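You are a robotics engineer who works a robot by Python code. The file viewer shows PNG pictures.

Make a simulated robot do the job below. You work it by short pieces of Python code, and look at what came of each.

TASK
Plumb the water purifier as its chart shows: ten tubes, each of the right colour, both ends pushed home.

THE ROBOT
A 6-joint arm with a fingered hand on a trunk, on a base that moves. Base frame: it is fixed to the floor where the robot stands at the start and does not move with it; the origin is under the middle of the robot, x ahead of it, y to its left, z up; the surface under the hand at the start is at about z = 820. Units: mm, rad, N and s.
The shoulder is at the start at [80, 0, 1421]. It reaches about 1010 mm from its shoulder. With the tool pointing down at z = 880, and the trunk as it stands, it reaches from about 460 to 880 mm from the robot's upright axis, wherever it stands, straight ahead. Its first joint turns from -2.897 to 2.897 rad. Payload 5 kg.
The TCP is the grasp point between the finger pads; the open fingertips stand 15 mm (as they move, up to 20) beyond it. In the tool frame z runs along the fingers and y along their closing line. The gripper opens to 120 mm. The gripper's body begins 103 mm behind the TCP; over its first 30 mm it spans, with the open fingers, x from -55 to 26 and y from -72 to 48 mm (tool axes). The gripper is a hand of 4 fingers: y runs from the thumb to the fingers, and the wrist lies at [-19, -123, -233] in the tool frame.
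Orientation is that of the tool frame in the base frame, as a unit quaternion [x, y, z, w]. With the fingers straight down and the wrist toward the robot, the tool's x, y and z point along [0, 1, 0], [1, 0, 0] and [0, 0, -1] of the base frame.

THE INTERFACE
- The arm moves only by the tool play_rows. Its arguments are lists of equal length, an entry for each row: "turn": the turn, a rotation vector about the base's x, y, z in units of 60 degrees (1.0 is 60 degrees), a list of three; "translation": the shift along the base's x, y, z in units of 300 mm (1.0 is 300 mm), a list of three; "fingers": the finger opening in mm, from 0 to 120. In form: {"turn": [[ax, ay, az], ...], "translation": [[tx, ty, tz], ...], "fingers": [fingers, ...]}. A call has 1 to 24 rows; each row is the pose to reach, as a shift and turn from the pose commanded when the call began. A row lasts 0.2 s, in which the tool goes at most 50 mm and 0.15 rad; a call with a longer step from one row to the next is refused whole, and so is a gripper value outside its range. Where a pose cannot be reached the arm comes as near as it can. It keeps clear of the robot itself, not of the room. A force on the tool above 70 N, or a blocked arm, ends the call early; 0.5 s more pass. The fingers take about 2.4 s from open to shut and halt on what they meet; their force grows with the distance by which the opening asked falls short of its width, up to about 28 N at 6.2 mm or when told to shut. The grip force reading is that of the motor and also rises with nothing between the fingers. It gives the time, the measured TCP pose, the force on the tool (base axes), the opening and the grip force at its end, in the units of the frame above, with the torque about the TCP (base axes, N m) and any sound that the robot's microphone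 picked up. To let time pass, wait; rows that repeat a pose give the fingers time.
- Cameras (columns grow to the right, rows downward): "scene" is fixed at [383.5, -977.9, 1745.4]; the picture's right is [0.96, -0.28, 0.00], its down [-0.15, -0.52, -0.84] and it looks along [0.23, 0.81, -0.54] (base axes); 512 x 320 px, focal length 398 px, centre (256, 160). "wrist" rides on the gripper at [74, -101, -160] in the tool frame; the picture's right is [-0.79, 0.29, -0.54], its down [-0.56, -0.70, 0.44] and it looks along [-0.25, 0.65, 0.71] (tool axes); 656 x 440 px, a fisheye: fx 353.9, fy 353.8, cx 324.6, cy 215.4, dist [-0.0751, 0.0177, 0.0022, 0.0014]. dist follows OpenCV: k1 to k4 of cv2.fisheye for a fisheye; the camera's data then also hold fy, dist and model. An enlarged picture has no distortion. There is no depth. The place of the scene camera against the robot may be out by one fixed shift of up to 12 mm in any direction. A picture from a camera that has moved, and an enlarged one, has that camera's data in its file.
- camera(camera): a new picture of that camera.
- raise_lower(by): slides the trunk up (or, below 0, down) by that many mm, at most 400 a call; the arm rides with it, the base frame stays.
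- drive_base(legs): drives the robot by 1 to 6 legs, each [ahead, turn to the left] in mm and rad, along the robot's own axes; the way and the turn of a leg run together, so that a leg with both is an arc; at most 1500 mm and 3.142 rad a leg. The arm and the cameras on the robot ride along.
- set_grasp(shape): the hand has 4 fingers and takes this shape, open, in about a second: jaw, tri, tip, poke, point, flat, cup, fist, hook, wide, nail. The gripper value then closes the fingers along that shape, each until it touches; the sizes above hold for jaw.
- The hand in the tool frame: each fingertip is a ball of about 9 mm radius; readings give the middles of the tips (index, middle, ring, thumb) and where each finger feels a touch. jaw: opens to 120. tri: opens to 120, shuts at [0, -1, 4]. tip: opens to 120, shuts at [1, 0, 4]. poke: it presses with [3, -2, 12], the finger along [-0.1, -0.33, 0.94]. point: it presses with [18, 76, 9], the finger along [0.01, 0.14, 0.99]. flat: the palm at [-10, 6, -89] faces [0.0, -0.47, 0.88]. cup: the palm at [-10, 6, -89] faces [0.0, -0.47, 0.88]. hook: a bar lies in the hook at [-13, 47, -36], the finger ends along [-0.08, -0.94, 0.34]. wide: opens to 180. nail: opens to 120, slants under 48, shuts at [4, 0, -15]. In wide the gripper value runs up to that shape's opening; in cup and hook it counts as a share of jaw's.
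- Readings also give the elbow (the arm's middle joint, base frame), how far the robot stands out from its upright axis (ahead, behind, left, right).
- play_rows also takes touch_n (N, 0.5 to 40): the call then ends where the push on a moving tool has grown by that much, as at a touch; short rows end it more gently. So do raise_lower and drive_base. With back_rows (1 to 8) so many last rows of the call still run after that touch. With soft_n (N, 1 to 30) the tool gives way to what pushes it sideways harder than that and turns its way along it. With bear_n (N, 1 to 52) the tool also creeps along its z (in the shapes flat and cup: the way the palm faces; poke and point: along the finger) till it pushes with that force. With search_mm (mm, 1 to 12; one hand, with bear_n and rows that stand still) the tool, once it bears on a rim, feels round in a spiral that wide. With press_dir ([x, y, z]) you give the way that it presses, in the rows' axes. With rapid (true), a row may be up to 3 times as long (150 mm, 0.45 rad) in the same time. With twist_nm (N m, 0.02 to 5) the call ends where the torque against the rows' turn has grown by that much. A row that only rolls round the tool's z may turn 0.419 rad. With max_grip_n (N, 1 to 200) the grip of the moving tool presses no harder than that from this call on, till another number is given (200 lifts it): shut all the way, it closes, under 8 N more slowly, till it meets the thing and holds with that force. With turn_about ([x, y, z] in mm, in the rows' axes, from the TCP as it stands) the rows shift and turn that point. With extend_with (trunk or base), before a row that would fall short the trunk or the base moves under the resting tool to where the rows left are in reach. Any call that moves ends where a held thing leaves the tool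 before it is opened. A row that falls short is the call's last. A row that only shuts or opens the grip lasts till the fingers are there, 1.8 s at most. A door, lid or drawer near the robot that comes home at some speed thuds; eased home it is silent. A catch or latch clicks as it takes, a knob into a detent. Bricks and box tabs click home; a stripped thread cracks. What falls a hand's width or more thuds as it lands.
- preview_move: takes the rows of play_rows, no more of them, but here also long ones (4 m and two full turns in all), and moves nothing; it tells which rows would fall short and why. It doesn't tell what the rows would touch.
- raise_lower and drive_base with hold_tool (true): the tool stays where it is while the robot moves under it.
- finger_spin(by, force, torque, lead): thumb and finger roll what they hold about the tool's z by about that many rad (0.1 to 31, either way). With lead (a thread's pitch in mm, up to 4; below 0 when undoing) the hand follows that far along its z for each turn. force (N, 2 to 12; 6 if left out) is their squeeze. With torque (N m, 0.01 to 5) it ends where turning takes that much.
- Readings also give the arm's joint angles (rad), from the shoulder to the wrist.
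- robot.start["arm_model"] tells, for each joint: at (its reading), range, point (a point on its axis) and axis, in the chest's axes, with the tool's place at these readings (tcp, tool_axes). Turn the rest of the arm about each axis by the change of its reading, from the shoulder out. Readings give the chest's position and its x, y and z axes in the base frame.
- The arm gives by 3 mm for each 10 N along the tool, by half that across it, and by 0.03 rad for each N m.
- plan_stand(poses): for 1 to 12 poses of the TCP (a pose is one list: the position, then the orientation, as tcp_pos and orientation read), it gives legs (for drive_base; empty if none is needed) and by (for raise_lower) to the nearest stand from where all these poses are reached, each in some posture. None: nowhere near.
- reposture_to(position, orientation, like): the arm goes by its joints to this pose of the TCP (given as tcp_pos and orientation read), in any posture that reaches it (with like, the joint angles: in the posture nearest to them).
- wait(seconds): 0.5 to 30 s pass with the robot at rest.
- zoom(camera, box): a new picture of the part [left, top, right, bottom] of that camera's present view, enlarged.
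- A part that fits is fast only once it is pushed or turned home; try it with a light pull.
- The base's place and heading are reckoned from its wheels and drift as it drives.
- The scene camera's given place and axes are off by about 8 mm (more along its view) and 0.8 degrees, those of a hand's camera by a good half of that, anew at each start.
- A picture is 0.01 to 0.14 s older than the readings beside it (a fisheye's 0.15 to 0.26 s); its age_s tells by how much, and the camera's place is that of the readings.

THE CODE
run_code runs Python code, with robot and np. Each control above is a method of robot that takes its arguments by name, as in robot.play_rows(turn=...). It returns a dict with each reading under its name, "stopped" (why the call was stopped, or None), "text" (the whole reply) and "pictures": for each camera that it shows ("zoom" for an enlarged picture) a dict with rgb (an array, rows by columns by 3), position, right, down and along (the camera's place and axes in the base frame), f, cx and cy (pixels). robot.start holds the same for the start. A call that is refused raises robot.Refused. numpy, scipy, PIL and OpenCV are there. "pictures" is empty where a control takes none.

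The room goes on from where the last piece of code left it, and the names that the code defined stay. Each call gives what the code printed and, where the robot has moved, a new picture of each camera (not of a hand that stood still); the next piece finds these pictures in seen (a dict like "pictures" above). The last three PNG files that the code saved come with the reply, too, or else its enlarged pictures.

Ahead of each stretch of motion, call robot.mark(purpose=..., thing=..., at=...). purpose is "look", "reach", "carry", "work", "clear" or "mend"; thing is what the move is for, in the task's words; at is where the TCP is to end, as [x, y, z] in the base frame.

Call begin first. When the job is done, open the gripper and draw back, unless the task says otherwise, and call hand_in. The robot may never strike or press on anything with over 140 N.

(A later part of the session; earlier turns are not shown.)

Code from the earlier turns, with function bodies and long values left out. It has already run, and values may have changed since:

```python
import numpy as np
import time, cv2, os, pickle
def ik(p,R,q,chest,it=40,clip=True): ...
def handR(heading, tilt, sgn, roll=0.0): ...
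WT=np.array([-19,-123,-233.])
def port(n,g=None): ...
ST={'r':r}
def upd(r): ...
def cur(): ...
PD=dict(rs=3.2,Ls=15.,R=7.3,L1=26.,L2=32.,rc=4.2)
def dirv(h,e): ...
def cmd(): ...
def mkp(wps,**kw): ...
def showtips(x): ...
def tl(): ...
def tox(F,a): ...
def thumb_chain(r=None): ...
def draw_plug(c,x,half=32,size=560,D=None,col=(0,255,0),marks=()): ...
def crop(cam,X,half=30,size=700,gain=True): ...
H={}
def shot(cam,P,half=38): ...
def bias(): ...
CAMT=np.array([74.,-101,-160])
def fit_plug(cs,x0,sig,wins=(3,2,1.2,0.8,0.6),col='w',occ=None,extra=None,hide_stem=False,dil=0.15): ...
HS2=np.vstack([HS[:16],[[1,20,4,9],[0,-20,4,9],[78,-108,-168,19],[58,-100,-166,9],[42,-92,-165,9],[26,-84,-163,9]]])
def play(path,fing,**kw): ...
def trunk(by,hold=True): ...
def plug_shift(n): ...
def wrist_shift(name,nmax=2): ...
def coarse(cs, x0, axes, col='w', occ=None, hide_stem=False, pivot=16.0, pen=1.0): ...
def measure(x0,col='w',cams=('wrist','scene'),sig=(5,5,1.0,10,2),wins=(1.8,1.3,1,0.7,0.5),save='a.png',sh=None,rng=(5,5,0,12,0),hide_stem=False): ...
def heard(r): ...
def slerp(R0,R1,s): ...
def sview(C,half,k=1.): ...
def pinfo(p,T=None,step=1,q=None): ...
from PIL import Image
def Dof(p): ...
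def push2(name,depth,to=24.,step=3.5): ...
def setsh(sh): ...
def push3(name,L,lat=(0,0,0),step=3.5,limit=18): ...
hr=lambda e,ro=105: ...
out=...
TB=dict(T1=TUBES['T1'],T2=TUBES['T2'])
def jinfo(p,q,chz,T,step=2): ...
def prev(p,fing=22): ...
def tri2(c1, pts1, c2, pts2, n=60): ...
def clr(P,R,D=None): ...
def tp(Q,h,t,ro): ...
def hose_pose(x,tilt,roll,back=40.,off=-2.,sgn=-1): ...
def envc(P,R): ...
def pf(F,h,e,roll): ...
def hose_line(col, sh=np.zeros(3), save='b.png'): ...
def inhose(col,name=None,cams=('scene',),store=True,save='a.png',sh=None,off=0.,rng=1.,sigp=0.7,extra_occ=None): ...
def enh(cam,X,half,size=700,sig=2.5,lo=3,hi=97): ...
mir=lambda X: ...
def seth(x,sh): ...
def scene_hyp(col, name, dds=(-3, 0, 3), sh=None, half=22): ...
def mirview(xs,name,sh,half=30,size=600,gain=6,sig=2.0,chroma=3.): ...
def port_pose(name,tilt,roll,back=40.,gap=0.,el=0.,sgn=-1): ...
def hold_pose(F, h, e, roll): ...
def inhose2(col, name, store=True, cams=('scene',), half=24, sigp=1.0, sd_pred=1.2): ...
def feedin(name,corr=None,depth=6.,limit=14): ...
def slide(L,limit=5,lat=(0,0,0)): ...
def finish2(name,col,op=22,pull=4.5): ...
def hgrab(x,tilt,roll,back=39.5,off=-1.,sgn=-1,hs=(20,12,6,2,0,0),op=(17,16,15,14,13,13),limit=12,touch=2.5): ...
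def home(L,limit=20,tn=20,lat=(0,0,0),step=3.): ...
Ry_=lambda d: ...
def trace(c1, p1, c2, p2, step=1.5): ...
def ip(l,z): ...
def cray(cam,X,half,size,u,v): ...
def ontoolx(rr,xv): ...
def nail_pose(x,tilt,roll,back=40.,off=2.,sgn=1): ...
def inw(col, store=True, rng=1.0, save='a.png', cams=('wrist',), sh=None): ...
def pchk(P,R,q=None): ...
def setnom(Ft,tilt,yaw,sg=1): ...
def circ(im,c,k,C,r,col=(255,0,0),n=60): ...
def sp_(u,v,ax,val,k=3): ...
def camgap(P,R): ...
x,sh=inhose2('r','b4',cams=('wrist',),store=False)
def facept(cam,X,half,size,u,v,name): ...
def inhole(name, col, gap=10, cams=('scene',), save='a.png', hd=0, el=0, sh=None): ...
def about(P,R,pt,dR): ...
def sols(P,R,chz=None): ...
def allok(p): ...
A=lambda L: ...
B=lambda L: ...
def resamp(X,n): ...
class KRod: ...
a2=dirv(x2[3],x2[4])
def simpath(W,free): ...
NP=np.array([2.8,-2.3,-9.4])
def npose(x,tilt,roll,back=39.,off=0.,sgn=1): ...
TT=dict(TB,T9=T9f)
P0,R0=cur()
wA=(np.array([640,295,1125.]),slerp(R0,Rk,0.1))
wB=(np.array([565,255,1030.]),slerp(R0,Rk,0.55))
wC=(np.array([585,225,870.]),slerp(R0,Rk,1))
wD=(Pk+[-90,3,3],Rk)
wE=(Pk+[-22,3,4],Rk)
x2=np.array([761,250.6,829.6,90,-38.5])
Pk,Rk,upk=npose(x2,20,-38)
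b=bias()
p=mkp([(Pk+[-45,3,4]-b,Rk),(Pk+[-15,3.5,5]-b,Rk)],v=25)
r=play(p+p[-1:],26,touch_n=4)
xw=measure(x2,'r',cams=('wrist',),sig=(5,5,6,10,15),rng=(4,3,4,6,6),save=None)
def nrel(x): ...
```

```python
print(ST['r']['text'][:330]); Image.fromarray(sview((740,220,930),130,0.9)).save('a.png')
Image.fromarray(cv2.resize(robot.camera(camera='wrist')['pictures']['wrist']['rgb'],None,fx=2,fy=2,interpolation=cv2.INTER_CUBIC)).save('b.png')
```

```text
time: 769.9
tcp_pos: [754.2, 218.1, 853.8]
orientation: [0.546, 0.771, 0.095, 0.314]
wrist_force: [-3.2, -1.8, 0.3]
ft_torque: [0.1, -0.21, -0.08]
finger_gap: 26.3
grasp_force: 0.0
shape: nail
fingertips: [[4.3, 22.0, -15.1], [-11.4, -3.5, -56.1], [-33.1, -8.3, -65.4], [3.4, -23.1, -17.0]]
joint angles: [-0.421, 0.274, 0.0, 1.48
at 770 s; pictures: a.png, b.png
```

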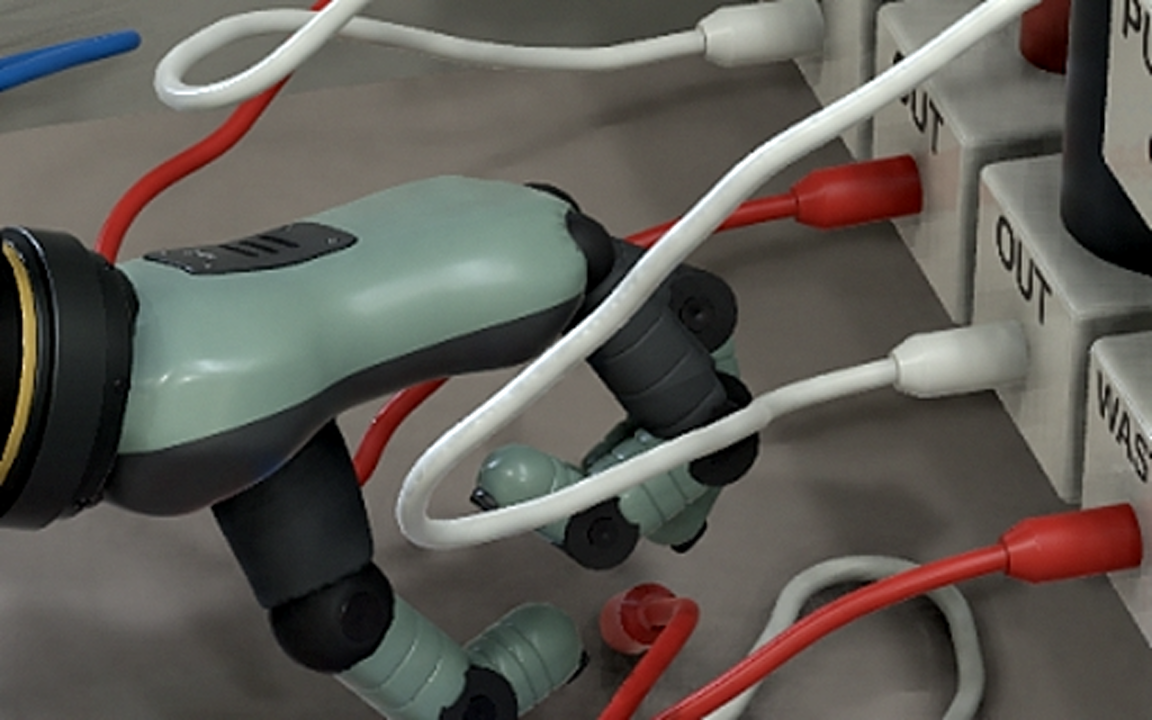

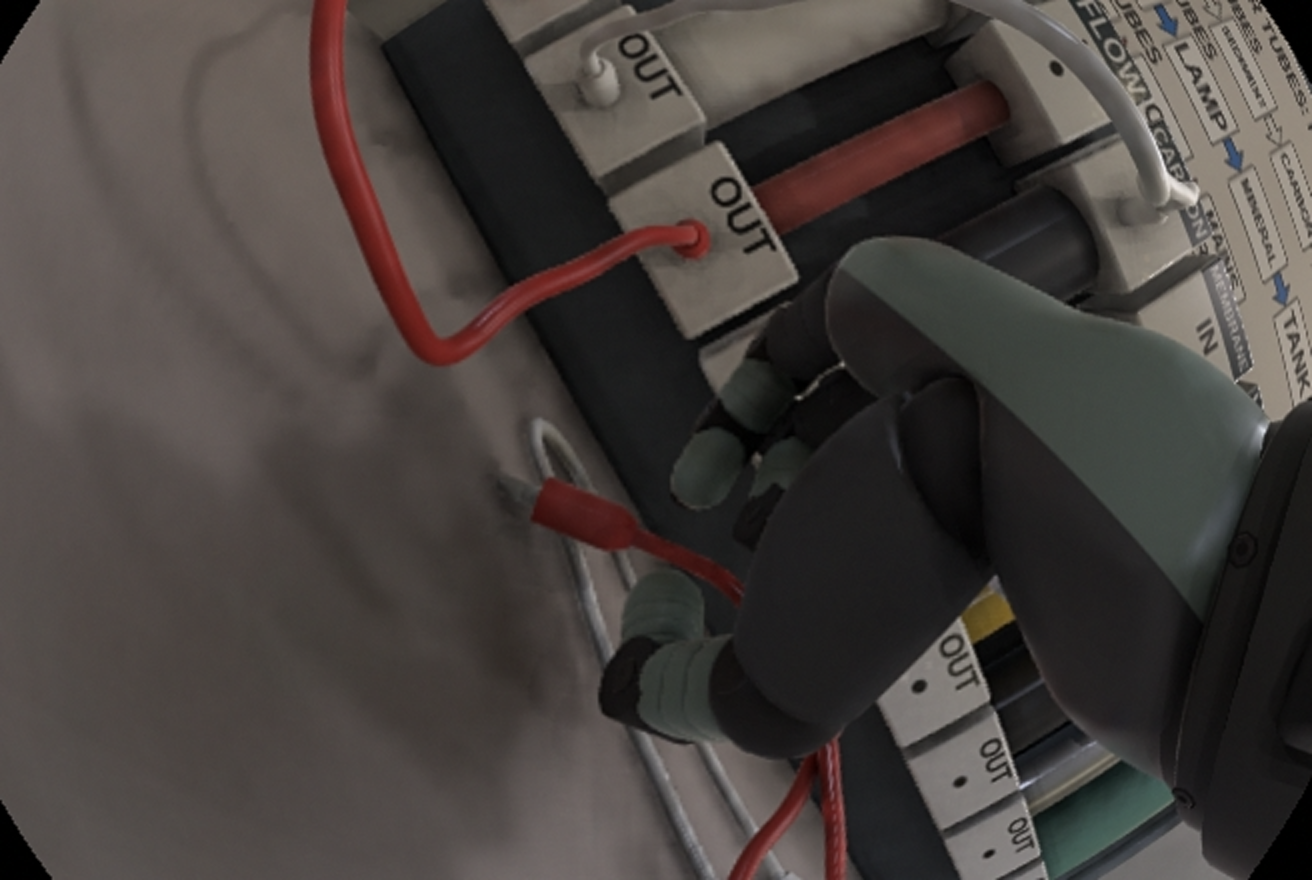

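```python
P0,R0=cmd(); a=dirv(xw[3],xw[4]); s=np.cross(upk,a); s*=np.sign(s@R0[:,1]); d=2.2*a+3.5*s-9.5*upk; print(d)
r=play([(P0+[0,0,-4]+0*d,R0),(P0+[d[0]*0.45,d[1]*0.5,d[2]-1],R0),(P0+d,R0),(P0+d,R0)],24,touch_n=5); tl(); print(r['stopped'],r['wrist_force'])
xw=measure(xw,'r',cams=('wrist',),sig=(5,5,6,10,15),rng=(3,3,3,6,6),save=None); nrel(xw)
Image.fromarray(np.hstack([crop(k,x2[:3]-30*a2,40,800) for k in ('wrist','scene')])).save('a.png')
```

```text
[ 8.63 -1.62 -5.57]
   idx [3.8, 21.3, -14.6] thb [3.9, -21.4, -17.1] touch None None gap 24.4 grip 0.1
None [-5.9, -2.5, 0.1]
plug [760.02 252.75 830.73  88.57 -39.66] [(0.95, 109)] sd [0.89 0.15 0.26 1.42 0.36]
  pocket: 40.6 behind, -6.6 to +y, -0.1 above; tilt 21 yaw -0
at 771 s; pictures: scene, wrist, a.png
```

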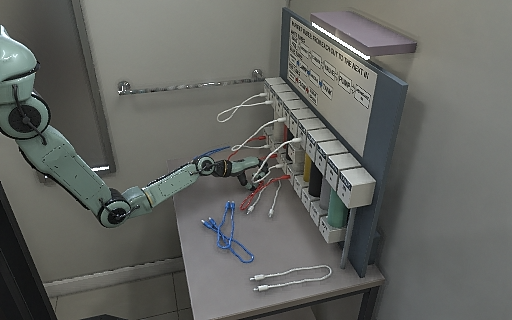

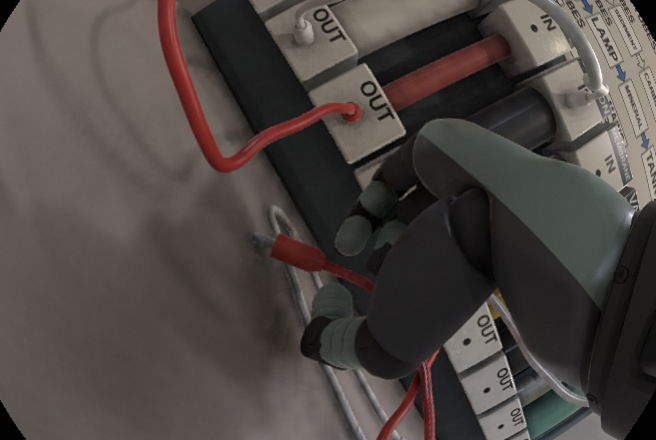

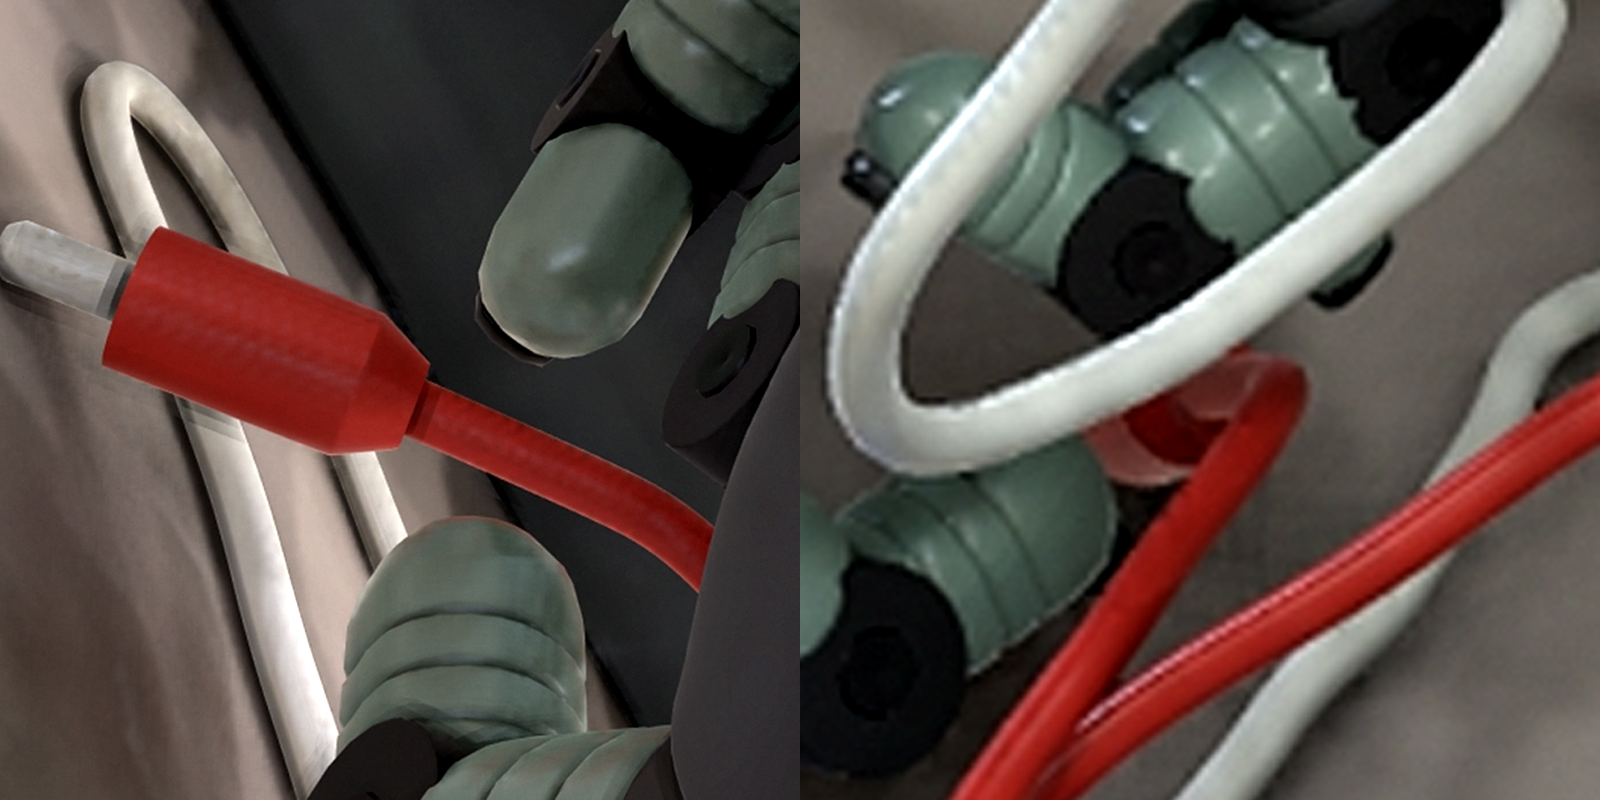

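```python
r=play([cmd()],0,max_grip_n=10); tl(); print(r['wrist_force'])
H['Ft']=NP+40*(cur()[1].T@a); H['at']=cur()[1].T@a; x=inw('r',save='b.png')
```

```text
idx [5.7, 6.8, -13.1] thb [3.1, -11.5, -15.5] touch None None gap 0.0 grip 10.3
[-4.5, -1.9, 0.5]
held [751.1  249.62 829.11  95.14 -35.3 ] [(0.97, 107)] sd [0.91 0.16 0.29 1.32 0.47] Ft [40.15 -5.04  1.85] tilt 14.7 yaw -1.6 back 38.7 off [-1.7 -1.6  6.3]
at 773 s; pictures: scene, wrist, b.png
```

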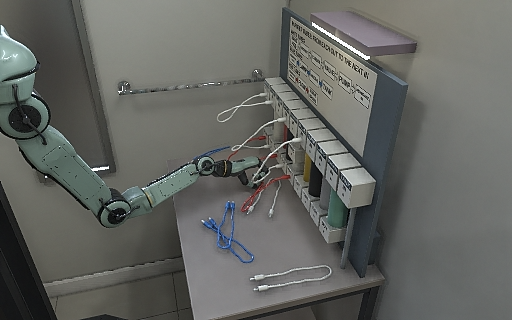

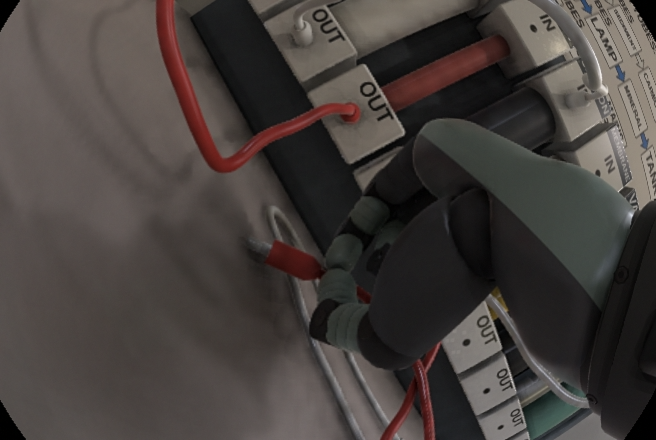

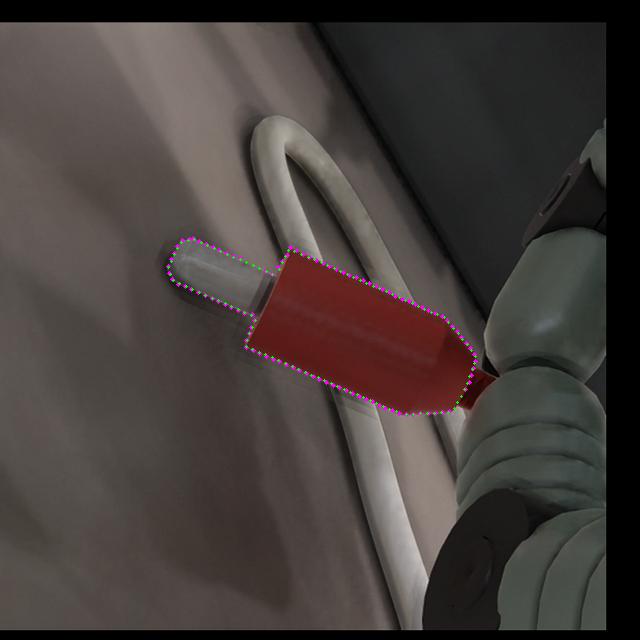

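```python
P0,R0=cmd(); robot.mark(purpose='mend',thing='red tube end to FLOW IN',at=(P0+[-140,12,8]).round().tolist())
p=mkp([(P0+[-25,6,3],R0,0.5),(P0+[-80,12,5],R0),(P0+[-140,14,9],R0)],v=32)
r=play(p,0,max_grip_n=12); tl(); print(r['stopped'],r['wrist_force'],heard(r))
x=inw('r',save=None); Image.fromarray(sview((710,200,950),180,0.9)).save('a.png')
```

```text
idx [5.8, 6.0, -12.9] thb [2.9, -11.4, -16.1] touch None None gap 0.0 grip 11.3
None [-0.2, -0.2, 0.6] []
held [614.75 265.1  839.37  94.48 -32.5 ] [(0.82, 110)] sd [1.44 0.28 0.45 2.3  0.87] Ft [40.15 -3.79  1.74] tilt 12.6 yaw 0.9 back 38.5 off [-1.7 -1.7  7.8]
at 775 s; pictures: scene, wrist, a.png
```

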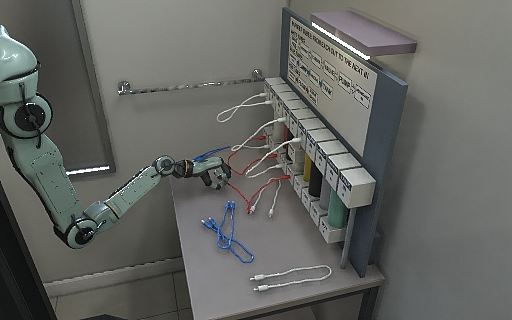

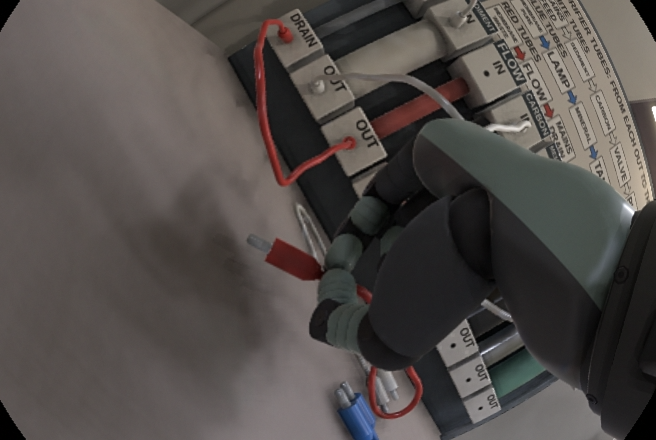

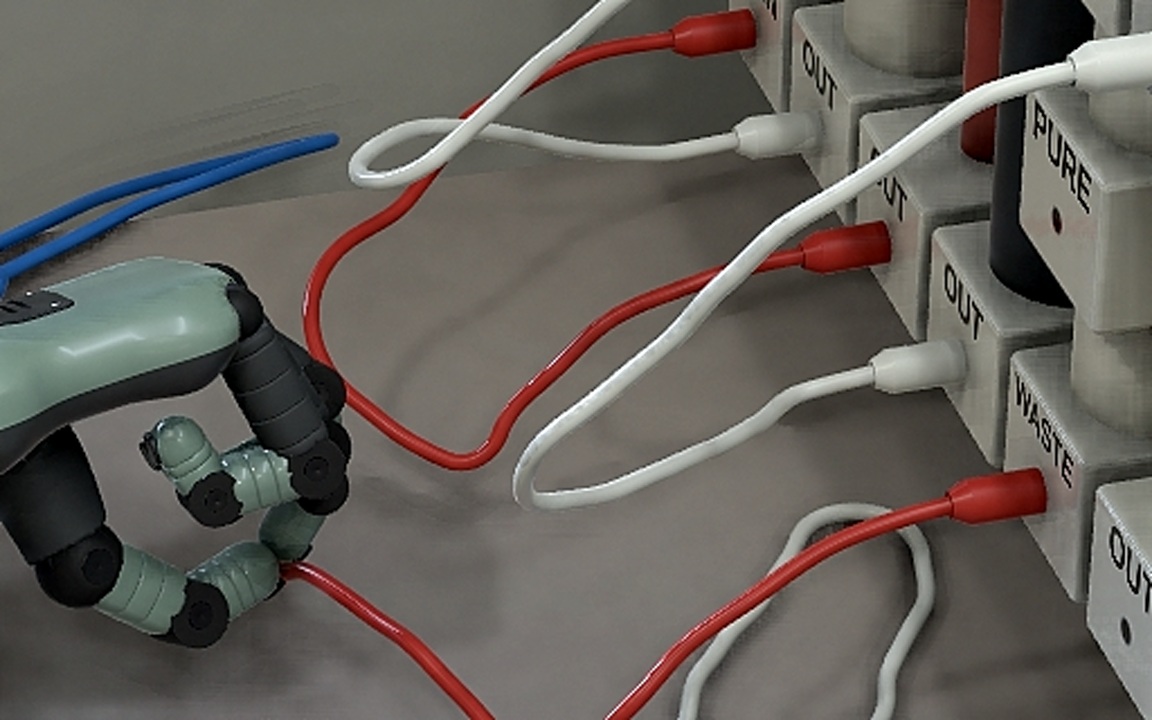

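```python
setnom([40.2,-4.5,1],14,-2)
W=[((605,278,900),72,-24,-26),((612,275,1000),38,-6,0),((655,285,1095),10,4,22),((740,300,1118),1,0,28)]
p=mkp([hold_pose(*w) for w in W],v=38); print(len(p),allok(p)); pinfo(p,TB,2)
p2=mkp([hold_pose(port('t2')-[34,0,0],0,0,30),hold_pose(port('t2')+[8,0,0],0,0,30)],v=38,start=p[-1]); pinfo(p+p2,TB,len(p)+2); print(Dof(p2))
```

```text
20 False
0  [621. 234. 862.] [-0.61  0.02  1.84 -0.72 -0.85  0.35] arm 123 env 28 
2  [610. 237. 885.] [-0.69  0.09  1.86 -0.84 -1.12  0.55] arm 152 env 53 
4  [600. 240. 910.] [-0.75  0.19  1.86 -0.91 -1.41  0.71] arm 178 env 82 T2 27
6  [594. 243. 936.] [-0.75  0.29  1.86 -0.9  -1.64  0.84] arm 192 env 112 
8  [589. 245. 961.] [-0.73  0.39  1.86 -0.87 -1.85  0.96] arm 195 env 143 
10 NO [584. 248. 987.] [-0.7   0.49  1.85 -0.81 -2.01  1.11] arm 192 env 171 
12 NO [ 590.  257. 1018.] [-0.67  0.59  1.83 -0.74 -2.01  1.29] arm 191 env 202 
14 NO [ 604.  269. 1054.] [-0.63  0.7   1.82 -0.64 -2.01  1.51] arm 202 env 222 
16 NO [ 631.  283. 1086.] [-0.59  0.81  1.74 -0.51 -2.01  1.77] arm 224 env 203 
18 NO [ 689.  299. 1106.] [-0.52  0.97  1.44 -0.34 -2.01  1.98] arm 247 env 146 
19 NO [ 700.  302. 1109.] [-0.51  1.    1.38 -0.32 -2.01  2.01] arm 233 env 136 
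0  [621. 234. 862.] [-0.61  0.02  1.84 -0.72 -0.85  0.35] arm 123 env 28 
22 NO [ 775.  305. 1102.] [-0.45  1.14  0.99 -0.23 -2.01  2.07] arm 153 env 61 T2 18
24  [ 814.  305. 1102.] [-0.43  1.28  0.69 -0.21 -1.86  2.09] arm 114 env 22 T2 11
730.0085726520068
at 775 s; pictures: none, as the robot has not moved
```

```python
p1=mkp([hold_pose((602,272,870),74,-22,-26)],v=38); pinfo(p1,TB,2)
q=np.array(ST['r']['joint angles']); c=np.array(ST['r']['chest position']); q,_=ik(*p1[-1],q,c,it=200); by=130
print([clr(p1[-1][0]+[0,0,h],p1[-1][1]) for h in (0,40,80,130)])
st=(p1[-1][0]+[0,0,by],p1[-1][1])
W=[((615,275,1040),42,5,0),((660,285,1110),12,14,20),((745,300,1120),1,6,28),(port('t2')-[34,0,0],0,0,30)]
p=mkp([hold_pose(*w) for w in W],v=38,start=st); print(len(p)); jinfo(p+[hold_pose(port('t2')+[10,0,0],0,0,30)],q,c+[0,0,by],TB,2)
P_,R_=hold_pose(port('t2')+[10,0,0],0,0,30); print(np.linalg.norm(P_+R_@WT-c-[80,0,by]))
```

```text
0  [621. 233. 859.] [-0.61  0.02  1.84 -0.72 -0.84  0.35] arm 121 env 26 
2  [610. 233. 869.] [-0.68  0.06  1.85 -0.83 -1.06  0.58] arm 140 env 37 
4  [599. 234. 878.] [-0.72  0.12  1.84 -0.88 -1.28  0.75] arm 157 env 49 
5  [597. 234. 879.] [-0.73  0.13  1.84 -0.89 -1.32  0.77] arm 160 env 51 
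[[139, 44, 120, 71], [129, 32, 143, 65], [129, 37, 168, 70], [140, 58, 202, 96]]
17
1  [ 595.  236. 1012.] [-0.73  0.16  1.84 -0.86 -1.4   0.87] arm 267 env 186 [99, 61, 99, 96]
3  [ 593.  240. 1018.] [-0.71  0.21  1.85 -0.8  -1.54  1.05] arm 267 env 197 [99, 67, 99, 96]
5  [ 590.  245. 1024.] [-0.69  0.25  1.86 -0.72 -1.66  1.24] arm 275 env 208 [99, 72, 99, 95]
7  [ 592.  251. 1035.] [-0.66  0.3   1.86 -0.63 -1.77  1.44] arm 285 env 220 [99, 77, 99, 99]
9  [ 607.  265. 1063.] [-0.64  0.39  1.84 -0.57 -1.88  1.66] arm 290 env 220 [99, 86, 99, 99]
11  [ 630.  279. 1090.] [-0.61  0.49  1.78 -0.49 -1.96  1.89] arm 292 env 204 [99, 92, 99, 99]
13  [ 694.  298. 1104.] [-0.54  0.71  1.47 -0.34 -1.97  2.06] arm 257 env 142 [72, 59, 99, 99]
15  [ 761.  304. 1103.] [-0.46  0.93  1.04 -0.23 -1.86  2.12] arm 172 env 75 [51, 25, 99, 99]
17  [ 816.  305. 1102.] [-0.43  1.17  0.55 -0.2  -1.61  2.14] arm 112 env 20 [44, 11, 99, 99]
740.6498151714044
at 775 s; pictures: none, as the robot has not moved
```

```python
by=110; st=(p1[-1][0]+[0,0,by],p1[-1][1])
W=[((615,275,1035),42,8,0),((660,285,1112),12,19,20),((745,300,1122),1,9,30),(port('t2')-[34,0,0],0,0,33)]
p=mkp([hold_pose(*w) for w in W],v=38,start=st); qq=q.copy(); mx=0
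for P_,R_ in p: qq,ok=ik(P_,R_,qq,c+[0,0,by],it=80); mx=max(mx,abs(qq[5]) if ok else 9)
print(mx)
if mx<1.99:
    r=play(p1,0,max_grip_n=12); r=trunk(by,hold=False); print(cur()[0],ST['r']['chest position']); tl()
    p=mkp([hold_pose(*w) for w in W[:3]],v=36); print(allok(p))
    r=play(p,0,max_grip_n=12); tl(); print(r['stopped'],r['wrist_force'],heard(r))
    x=inw('r',save='b.png',rng=1.5); Image.fromarray(sview((720,220,1000),190,0.9)).save('a.png')
```

```text
1.9698278073540316
t 778.2 stop None tcp [597.8, 231.8, 987.9] F [0.0, -0.6, 0.1] T [0.03, 0.0, 0.04] gap 0.0 grip 12.7 q [-0.73  0.13  1.83 -0.9  -1.31  0.78] chest 1451.7
    fingertips: [[5.8, 6.0, -12.9], [-10.0, -2.6, -68.7], [-33.5, -4.7, -77.2], [2.9, -11.4, -16.1]]
[597.8 231.8 987.9] [0.2, -0.2, 1451.7]
   idx [5.8, 6.0, -12.9] thb [2.9, -11.4, -16.1] touch None None gap 0.0 grip 12.7
True
   idx [5.1, 5.9, -13.0] thb [2.7, -10.4, -15.6] touch None None gap 0.0 grip 11.4
None [-0.4, 0.7, -0.7] []
held [ 738.65  294.17 1134.22  -15.79   32.64] [(0.88, 90)] sd [0.42 0.25 2.59 0.24 1.56] Ft [ 39.79  -4.09 -13.83] tilt -14.3 yaw -1.1 back 34.7 off [ 2.3 -1.2  9. ]
at 784 s; pictures: scene, wrist, b.png, a.png
```

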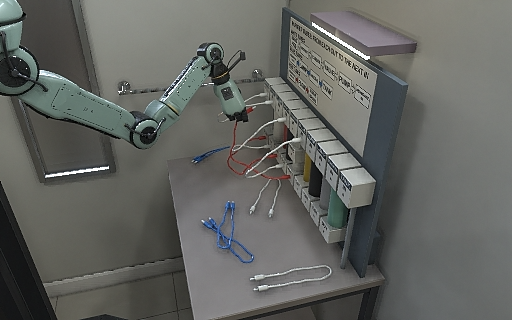

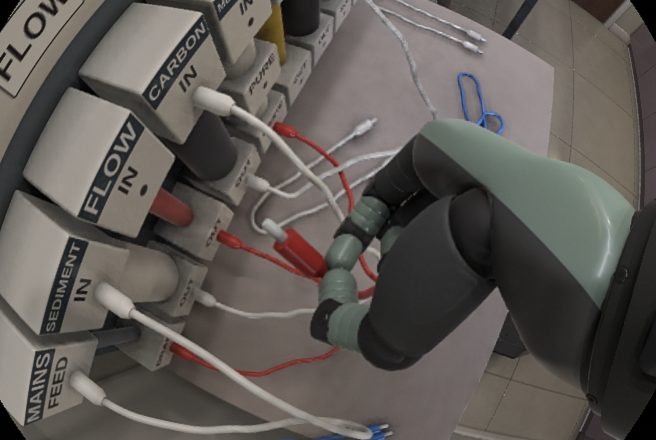

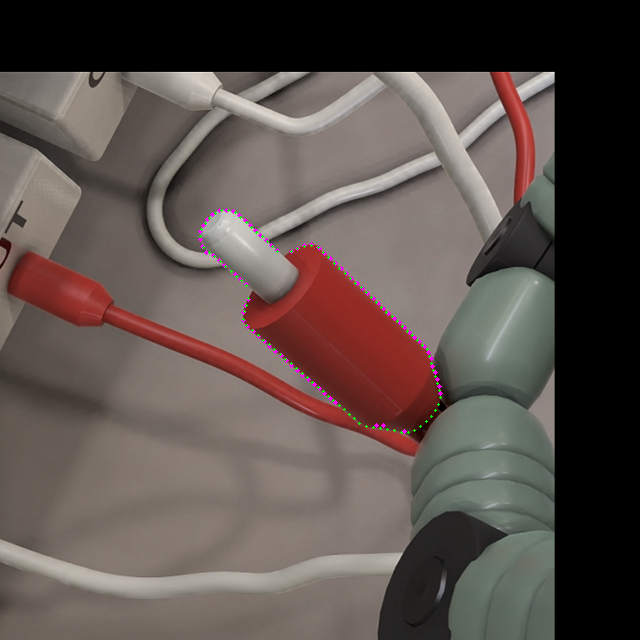

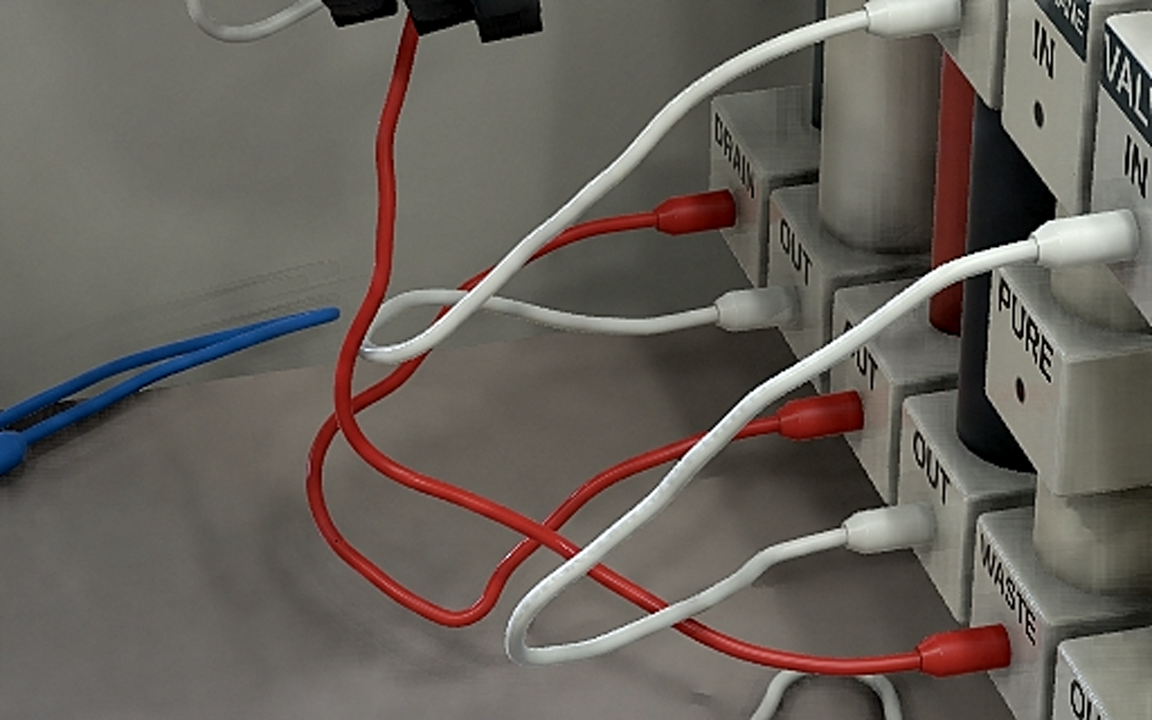

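```python
def nhand(M,h,tilt,roll,sgn=1): R=handR(h,tilt,sgn,roll); return np.array(M,float)-R@NP-bias(),R
P,R=cur(); print(P+R@NP,np.degrees(np.arcsin(R[:,2][0])))
for h,ti,ro in ((0,14,33),(0,10,38),(0,5,38),(0,5,45),(0,0,45),(10,5,40),(10,0,40),(15,0,40),(-10,5,40)):
    print(h,ti,ro,[pchk(*nhand((xx,302,1110),h,ti,ro)) for xx in (775,815)])
```

```text
[ 705.96  299.61 1117.11] 21.25547724837001
0 14 33 ['[ 775.  304. 1100.] tubes [51, 13, 186, 142] env 60  [-0.43  0.96  1.02 -0.16 -1.84  2.09] D 690', '[ 815.  304. 1100.] tubes [47, 6, 181, 140] env 20  [-0.41  1.1   0.72 -0.15 -1.68  2.09] D 726']
0 10 38 ['[ 774.  305. 1100.] tubes [54, 9, 183, 135] env 60  [-0.39  0.98  1.   -0.05 -1.84  2.05] D 694', '[ 814.  305. 1100.] tubes [51, 3, 178, 132] env 20  [-0.37  1.13  0.68 -0.04 -1.67  2.04] D 730']
0 5 38 ['[ 774.  305. 1100.] tubes [55, 8, 183, 133] env 56  [-0.38  1.04  0.88 -0.01 -1.84  2.  ] D 710', '[ 814.  305. 1100.] tubes [51, 3, 178, 131] env 16  [-0.36  1.25  0.42 -0.01 -1.6   1.98] D 747']
0 5 45 ['[ 774.  306. 1101.] tubes [59, 3, 179, 122] env 56  [-0.34  1.    0.95  0.11 -1.83  2.  ] D 700', '[ 814.  306. 1101.] tubes [56, 3, 174, 120] env 16  [-0.32  1.17  0.58  0.11 -1.64  1.96] D 738']
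0 0 45 ['[ 773.  306. 1101.] tubes [60, 2, 178, 121] env 42  [-0.33  1.07  0.81  0.14 -1.83  1.93] D 718', '[ 813.  306. 1101.] tubes [56, 3, 174, 119] env 2 NO [-0.31  1.39  0.11  0.13 -1.46  1.87] D 755']
10 5 40 ['[ 773.  305. 1100.] tubes [57, 4, 180, 126] env 42  [-0.35  1.05  0.85  0.04 -1.82  1.82] D 713', '[ 813.  305. 1100.] tubes [53, 4, 177, 124] env 2  [-0.33  1.32  0.26  0.04 -1.51  1.78] D 750']
10 0 40 ['[ 772.  304. 1101.] tubes [57, 5, 180, 126] env 35  [-0.35  1.14  0.66  0.05 -1.8   1.75] D 731', '[ 812.  304. 1101.] tubes [53, 4, 177, 125] env -5 NO [-0.33  1.52  0.03  0.05 -1.36  1.72] D 769']
15 0 40 ['[ 772.  304. 1101.] tubes [57, 5, 180, 126] env 28  [-0.34  1.16  0.61  0.05 -1.77  1.66] D 736', '[ 812.  304. 1101.] tubes [54, 6, 177, 125] env -12 NO [-0.33  1.21  0.53  0.05 -1.74  1.64] D 773']
-10 5 40 ['[ 774.  305. 1100.] tubes [55, 11, 182, 134] env 58  [-0.38  1.01  0.93  0.01 -1.86  2.18] D 702', '[ 814.  305. 1100.] tubes [52, 3, 177, 133] env 18  [-0.36  1.19  0.56  0.01 -1.66  2.16] D 739']
at 784 s; pictures: none, as the robot has not moved
```

```python
p=mkp([nhand((768,303,1108),0,10,38)],v=22); print(len(p),allok(p))
r=play(p+p[-1:],0,max_grip_n=16,touch_n=5); tl(); print(r['stopped'],r['wrist_force'],heard(r))
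x=inw('r',save='b.png',rng=1.3); Image.fromarray(sview((740,220,1020),190,0.9)).save('a.png')
```

```text
5 True
   idx [6.7, 5.7, -12.5] thb [3.1, -10.1, -15.9] touch None None gap 0.0 grip 7.7
None [-1.0, -1.0, 1.2] []
held [ 804.52  296.18 1117.56  -13.07   21.03] [(0.88, 91)] sd [0.12 0.17 2.71 0.2  1.54] Ft [ 40.32  -4.87 -13.61] tilt -14.4 yaw -2.9 back 34.2 off [ 2.3 -0.9  9.1]
at 790 s; pictures: scene, wrist, b.png, a.png
```

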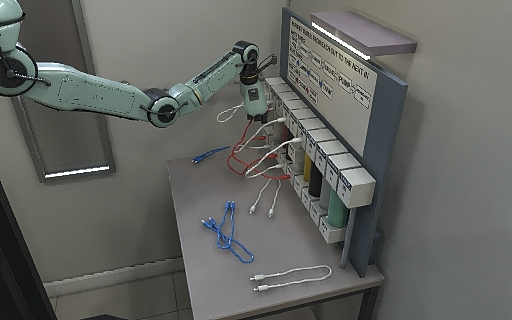

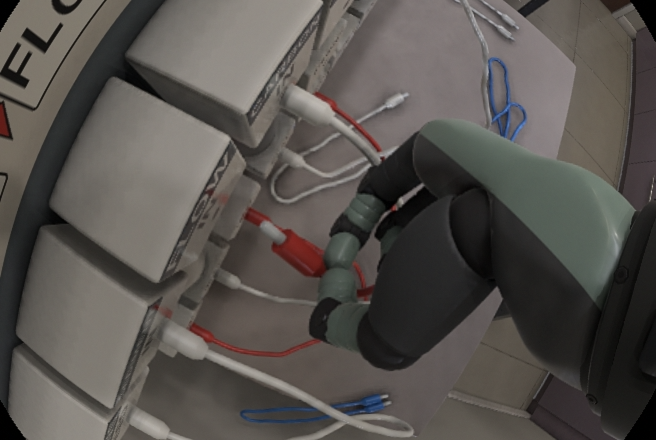

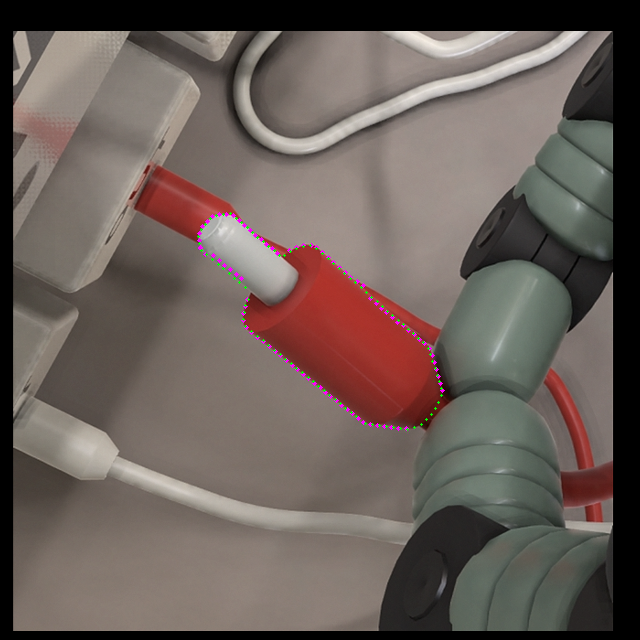

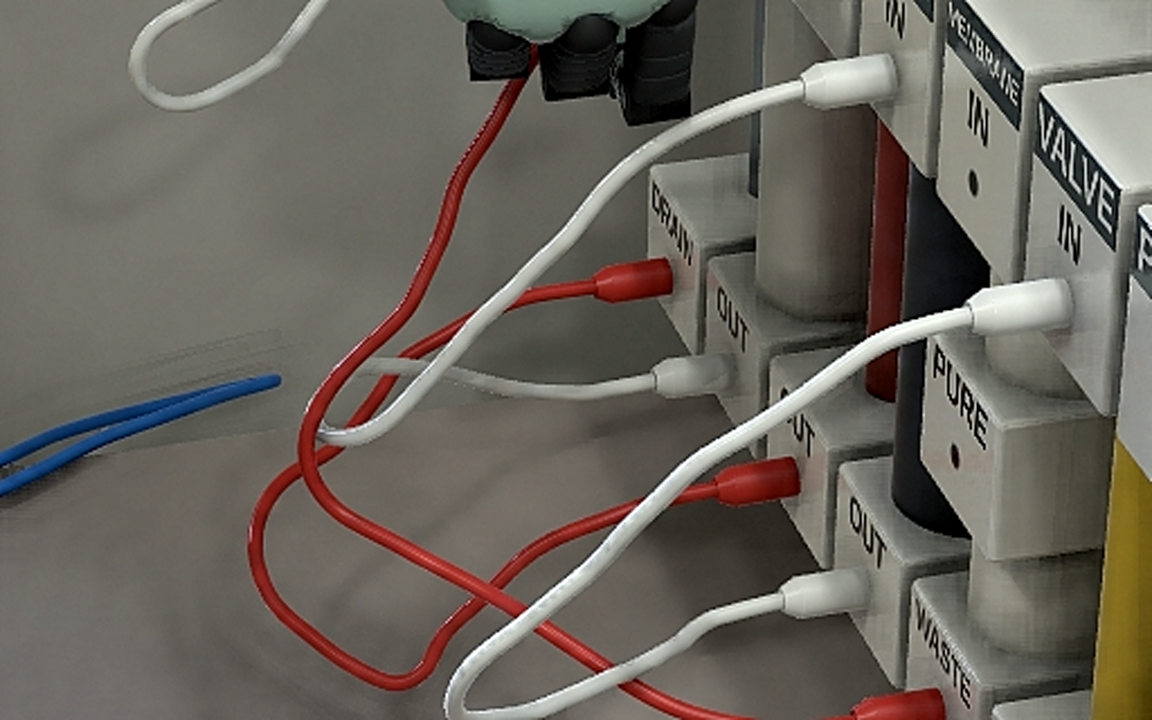

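```python
P,R=cur(); print(P+R@CAMT)
Image.fromarray(np.hstack([crop(k,port('t2')+[-35,0,0],65,800) for k in ('wrist','scene')])).save('a.png')
for h,ti,ro in ((0,10,25),(0,10,20),(0,15,15),(0,15,20),(0,8,28),(8,10,25)):
    for chz in (1452,1380):
        o=[]
        for xx in (795,815):
            P_,R_=nhand((xx,302,1110),h,ti,ro); o.append((envc(P_,R_),clr(P_,R_)[:2],round(np.linalg.norm(P_+R_@WT-[80,0,chz])),sols(P_,R_,chz)))
        print(h,ti,ro,chz,o)
```

```text
[ 811.83  279.01 1294.92]
0 10 25 1452 [(40, [43, 12], 735, [[-0.45, 1.16, 0.63, -0.26, -1.74, 2.07, 122]]), (20, [41, 12], 753, [])]
0 10 25 1380 [(40, [43, 12], 729, [[-0.45, 1.22, 0.7, -0.27, -1.88, 2.03, 122]]), (20, [41, 12], 747, [[-0.44, 1.35, 0.42, -0.26, -1.73, 2.06, 102]])]
0 10 20 1452 [(40, [39, 14], 745, [[-0.48, 1.23, 0.47, -0.34, -1.7, 2.09, 122]]), (20, [37, 13], 763, [])]
0 10 20 1380 [(40, [39, 14], 739, [[-0.48, 1.28, 0.57, -0.35, -1.85, 2.04, 122]]), (20, [37, 13], 757, [])]
0 15 15 1452 [(41, [36, 17], 741, [[-0.52, 1.18, 0.54, -0.45, -1.71, 2.14, 141]]), (21, [34, 15], 758, [])]
0 15 15 1380 [(41, [36, 17], 734, [[-0.52, 1.23, 0.64, -0.47, -1.85, 2.07, 141]]), (21, [34, 15], 751, [])]
0 15 20 1452 [(41, [39, 14], 731, [[-0.5, 1.12, 0.68, -0.38, -1.75, 2.12, 141]]), (21, [37, 13], 748, [[-0.48, 1.25, 0.4, -0.37, -1.6, 2.16, 121]])]
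0 15 20 1380 [(41, [39, 14], 724, [[-0.5, 1.18, 0.75, -0.39, -1.87, 2.06, 141]]), (21, [37, 13], 741, [[-0.48, 1.28, 0.53, -0.38, -1.76, 2.1, 121]])]
0 8 28 1452 [(40, [45, 11], 736, [[-0.43, 1.16, 0.62, -0.2, -1.74, 2.04, 115]]), (20, [43, 10], 754, [])]
0 8 28 1380 [(40, [45, 11], 730, [[-0.43, 1.23, 0.69, -0.2, -1.88, 2.01, 115]]), (20, [43, 10], 748, [[-0.42, 1.37, 0.39, -0.19, -1.71, 2.04, 95]])]
8 10 25 1452 [(35, [44, 9], 730, [[-0.45, 1.13, 0.69, -0.25, -1.74, 1.91, 124]]), (15, [42, 11], 748, [[-0.43, 1.26, 0.41, -0.25, -1.59, 1.94, 104]])]
8 10 25 1380 [(35, [44, 9], 724, [[-0.45, 1.2, 0.75, -0.26, -1.87, 1.88, 124]]), (15, [42, 11], 742, [[-0.43, 1.3, 0.53, -0.25, -1.75, 1.9, 104]])]
at 790 s; pictures: a.png
```

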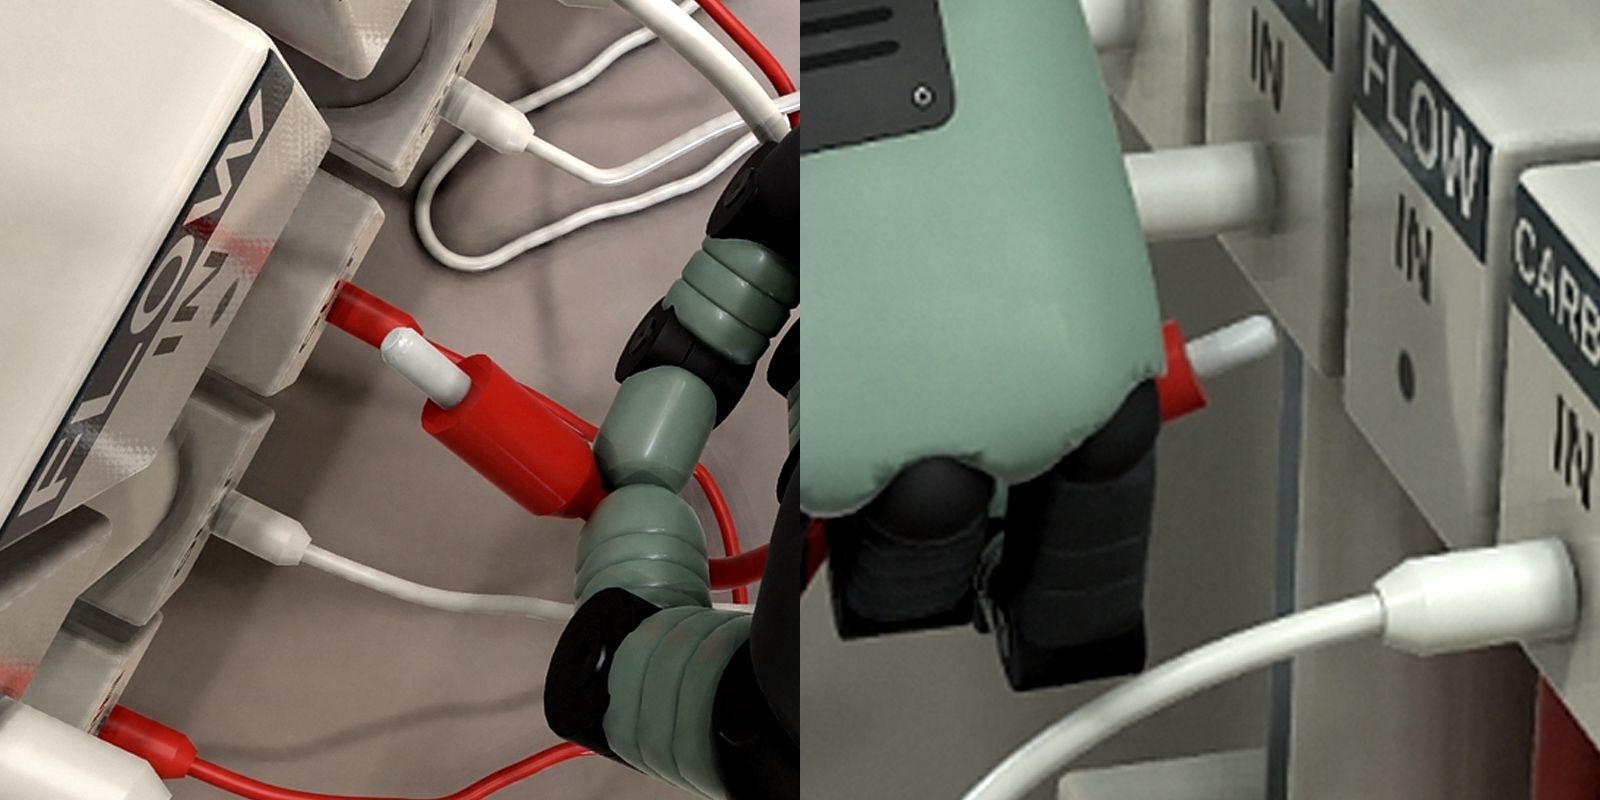

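```python
def fit2(col,name,store=True,sh=None,save='a.png',occ_scene=True,ranges=1.):
    P,R=cur()
    if sh is None: sh,_=wrist_shift(name,2)
    if sh is None: sh=np.zeros(3)
    x0=tox(P+sh+R@H['Ft'],R@H['at']); a=R@H['at']; cs=[shot(k,x0[:3],30) for k in ('wrist','scene')]; cs[0]['position']=cs[0]['position']+sh
    occ=np.vstack([thumb_chain()+np.r_[sh,0],np.c_[HS2[:12,:3]@R.T+P+sh,HS2[:12,3]]]); G=lambda r,k:np.linspace(-r,r,k)*ranges
    rd=x0[:3]-cs[0]['position']; rd/=np.linalg.norm(rd)
    x1=coarse(cs,x0,[('t',rd,G(6,13)),('t',np.array([1.,0,0]),G(2,5))],col,occ,False,pivot=0.,pen=2.)
    x,q,sd=fit_plug(cs,x1,(3,3,3,5,5),wins=(1.8,1.3,1,0.7,0.5),col=col,occ=occ); a=dirv(x[3],x[4])
    print('fit',x,[t[:2] for t in q],'sd',sd,'sh',sh,'tip-port',x[:3]+PD['Ls']*a-port(name),'tilt %.1f yaw %.1f'%(np.degrees(np.arcsin((R.T@a)[2])),np.degrees(a@R[:,1])))
    if store: seth(x,sh)
    if save: Image.fromarray(np.hstack([draw_plug(c,x,half=32,size=700,marks=[port(name)]) for c in cs])).save(save)
    return x,sh
print(wrist_shift('t2',2),[plug_shift(n) for n in ('t1','t3')])
x,sh=fit2('r','t2'); P,R=cur(); print(H['Ft']-((H['Ft']-NP)@H['at'])*H['at']-NP,(H['Ft']-NP)@H['at'])
out=[]
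for h in (0,5,10,15,20):
    for ti in (-6,-3,0,3,6,10):
        for ro in (25,30,35,40,45,50):
            R_=handR(h,ti,1,ro); P_=port('t2')+[3,0,0]-R_@(H['Ft']+PD['Ls']*H['at'])-sh; a=R_@H['at']; D=np.linalg.norm(P_+R_@WT-[80,0,1452])
            if envc(P_,R_)>=6 and D<745: out.append((round(np.degrees(np.arccos(a[0])),1),h,ti,ro,envc(P_,R_),round(D),clr(P_,R_)[1],tox(P_,a)[3:].round()))
for o in sorted(out,key=lambda t:t[0])[:12]: print(o)
```

```text
(None, 0) [None, None]
Traceback (most recent call last):
  File "code447", line 15, in <module>
    x,sh=fit2('r','t2'); P,R=cur(); print(H['Ft']-((H['Ft']-NP)@H['at'])*H['at']-NP,(H['Ft']-NP)@H['at'])
         ~~~~^^^^^^^^^^
  File "code447", line 8, in fit2
    x1=coarse(cs,x0,[('t',rd,G(6,13)),('t',np.array([1.,0,0]),G(2,5))],col,occ,False,pivot=0.,pen=2.)
  File "code128", line 11, in coarse
    Rm=Rot.from_rotvec(V).as_matrix(); sc=np.zeros(len(g))
       ~~~~~~~~~~~~~~~^^^
ValueError: Expected `rot_vec` to have shape (3,) or (N, 3), got ()
at 790 s; pictures: 2057_zoom.png, 2058_zoom.png, 2059_zoom.png
```

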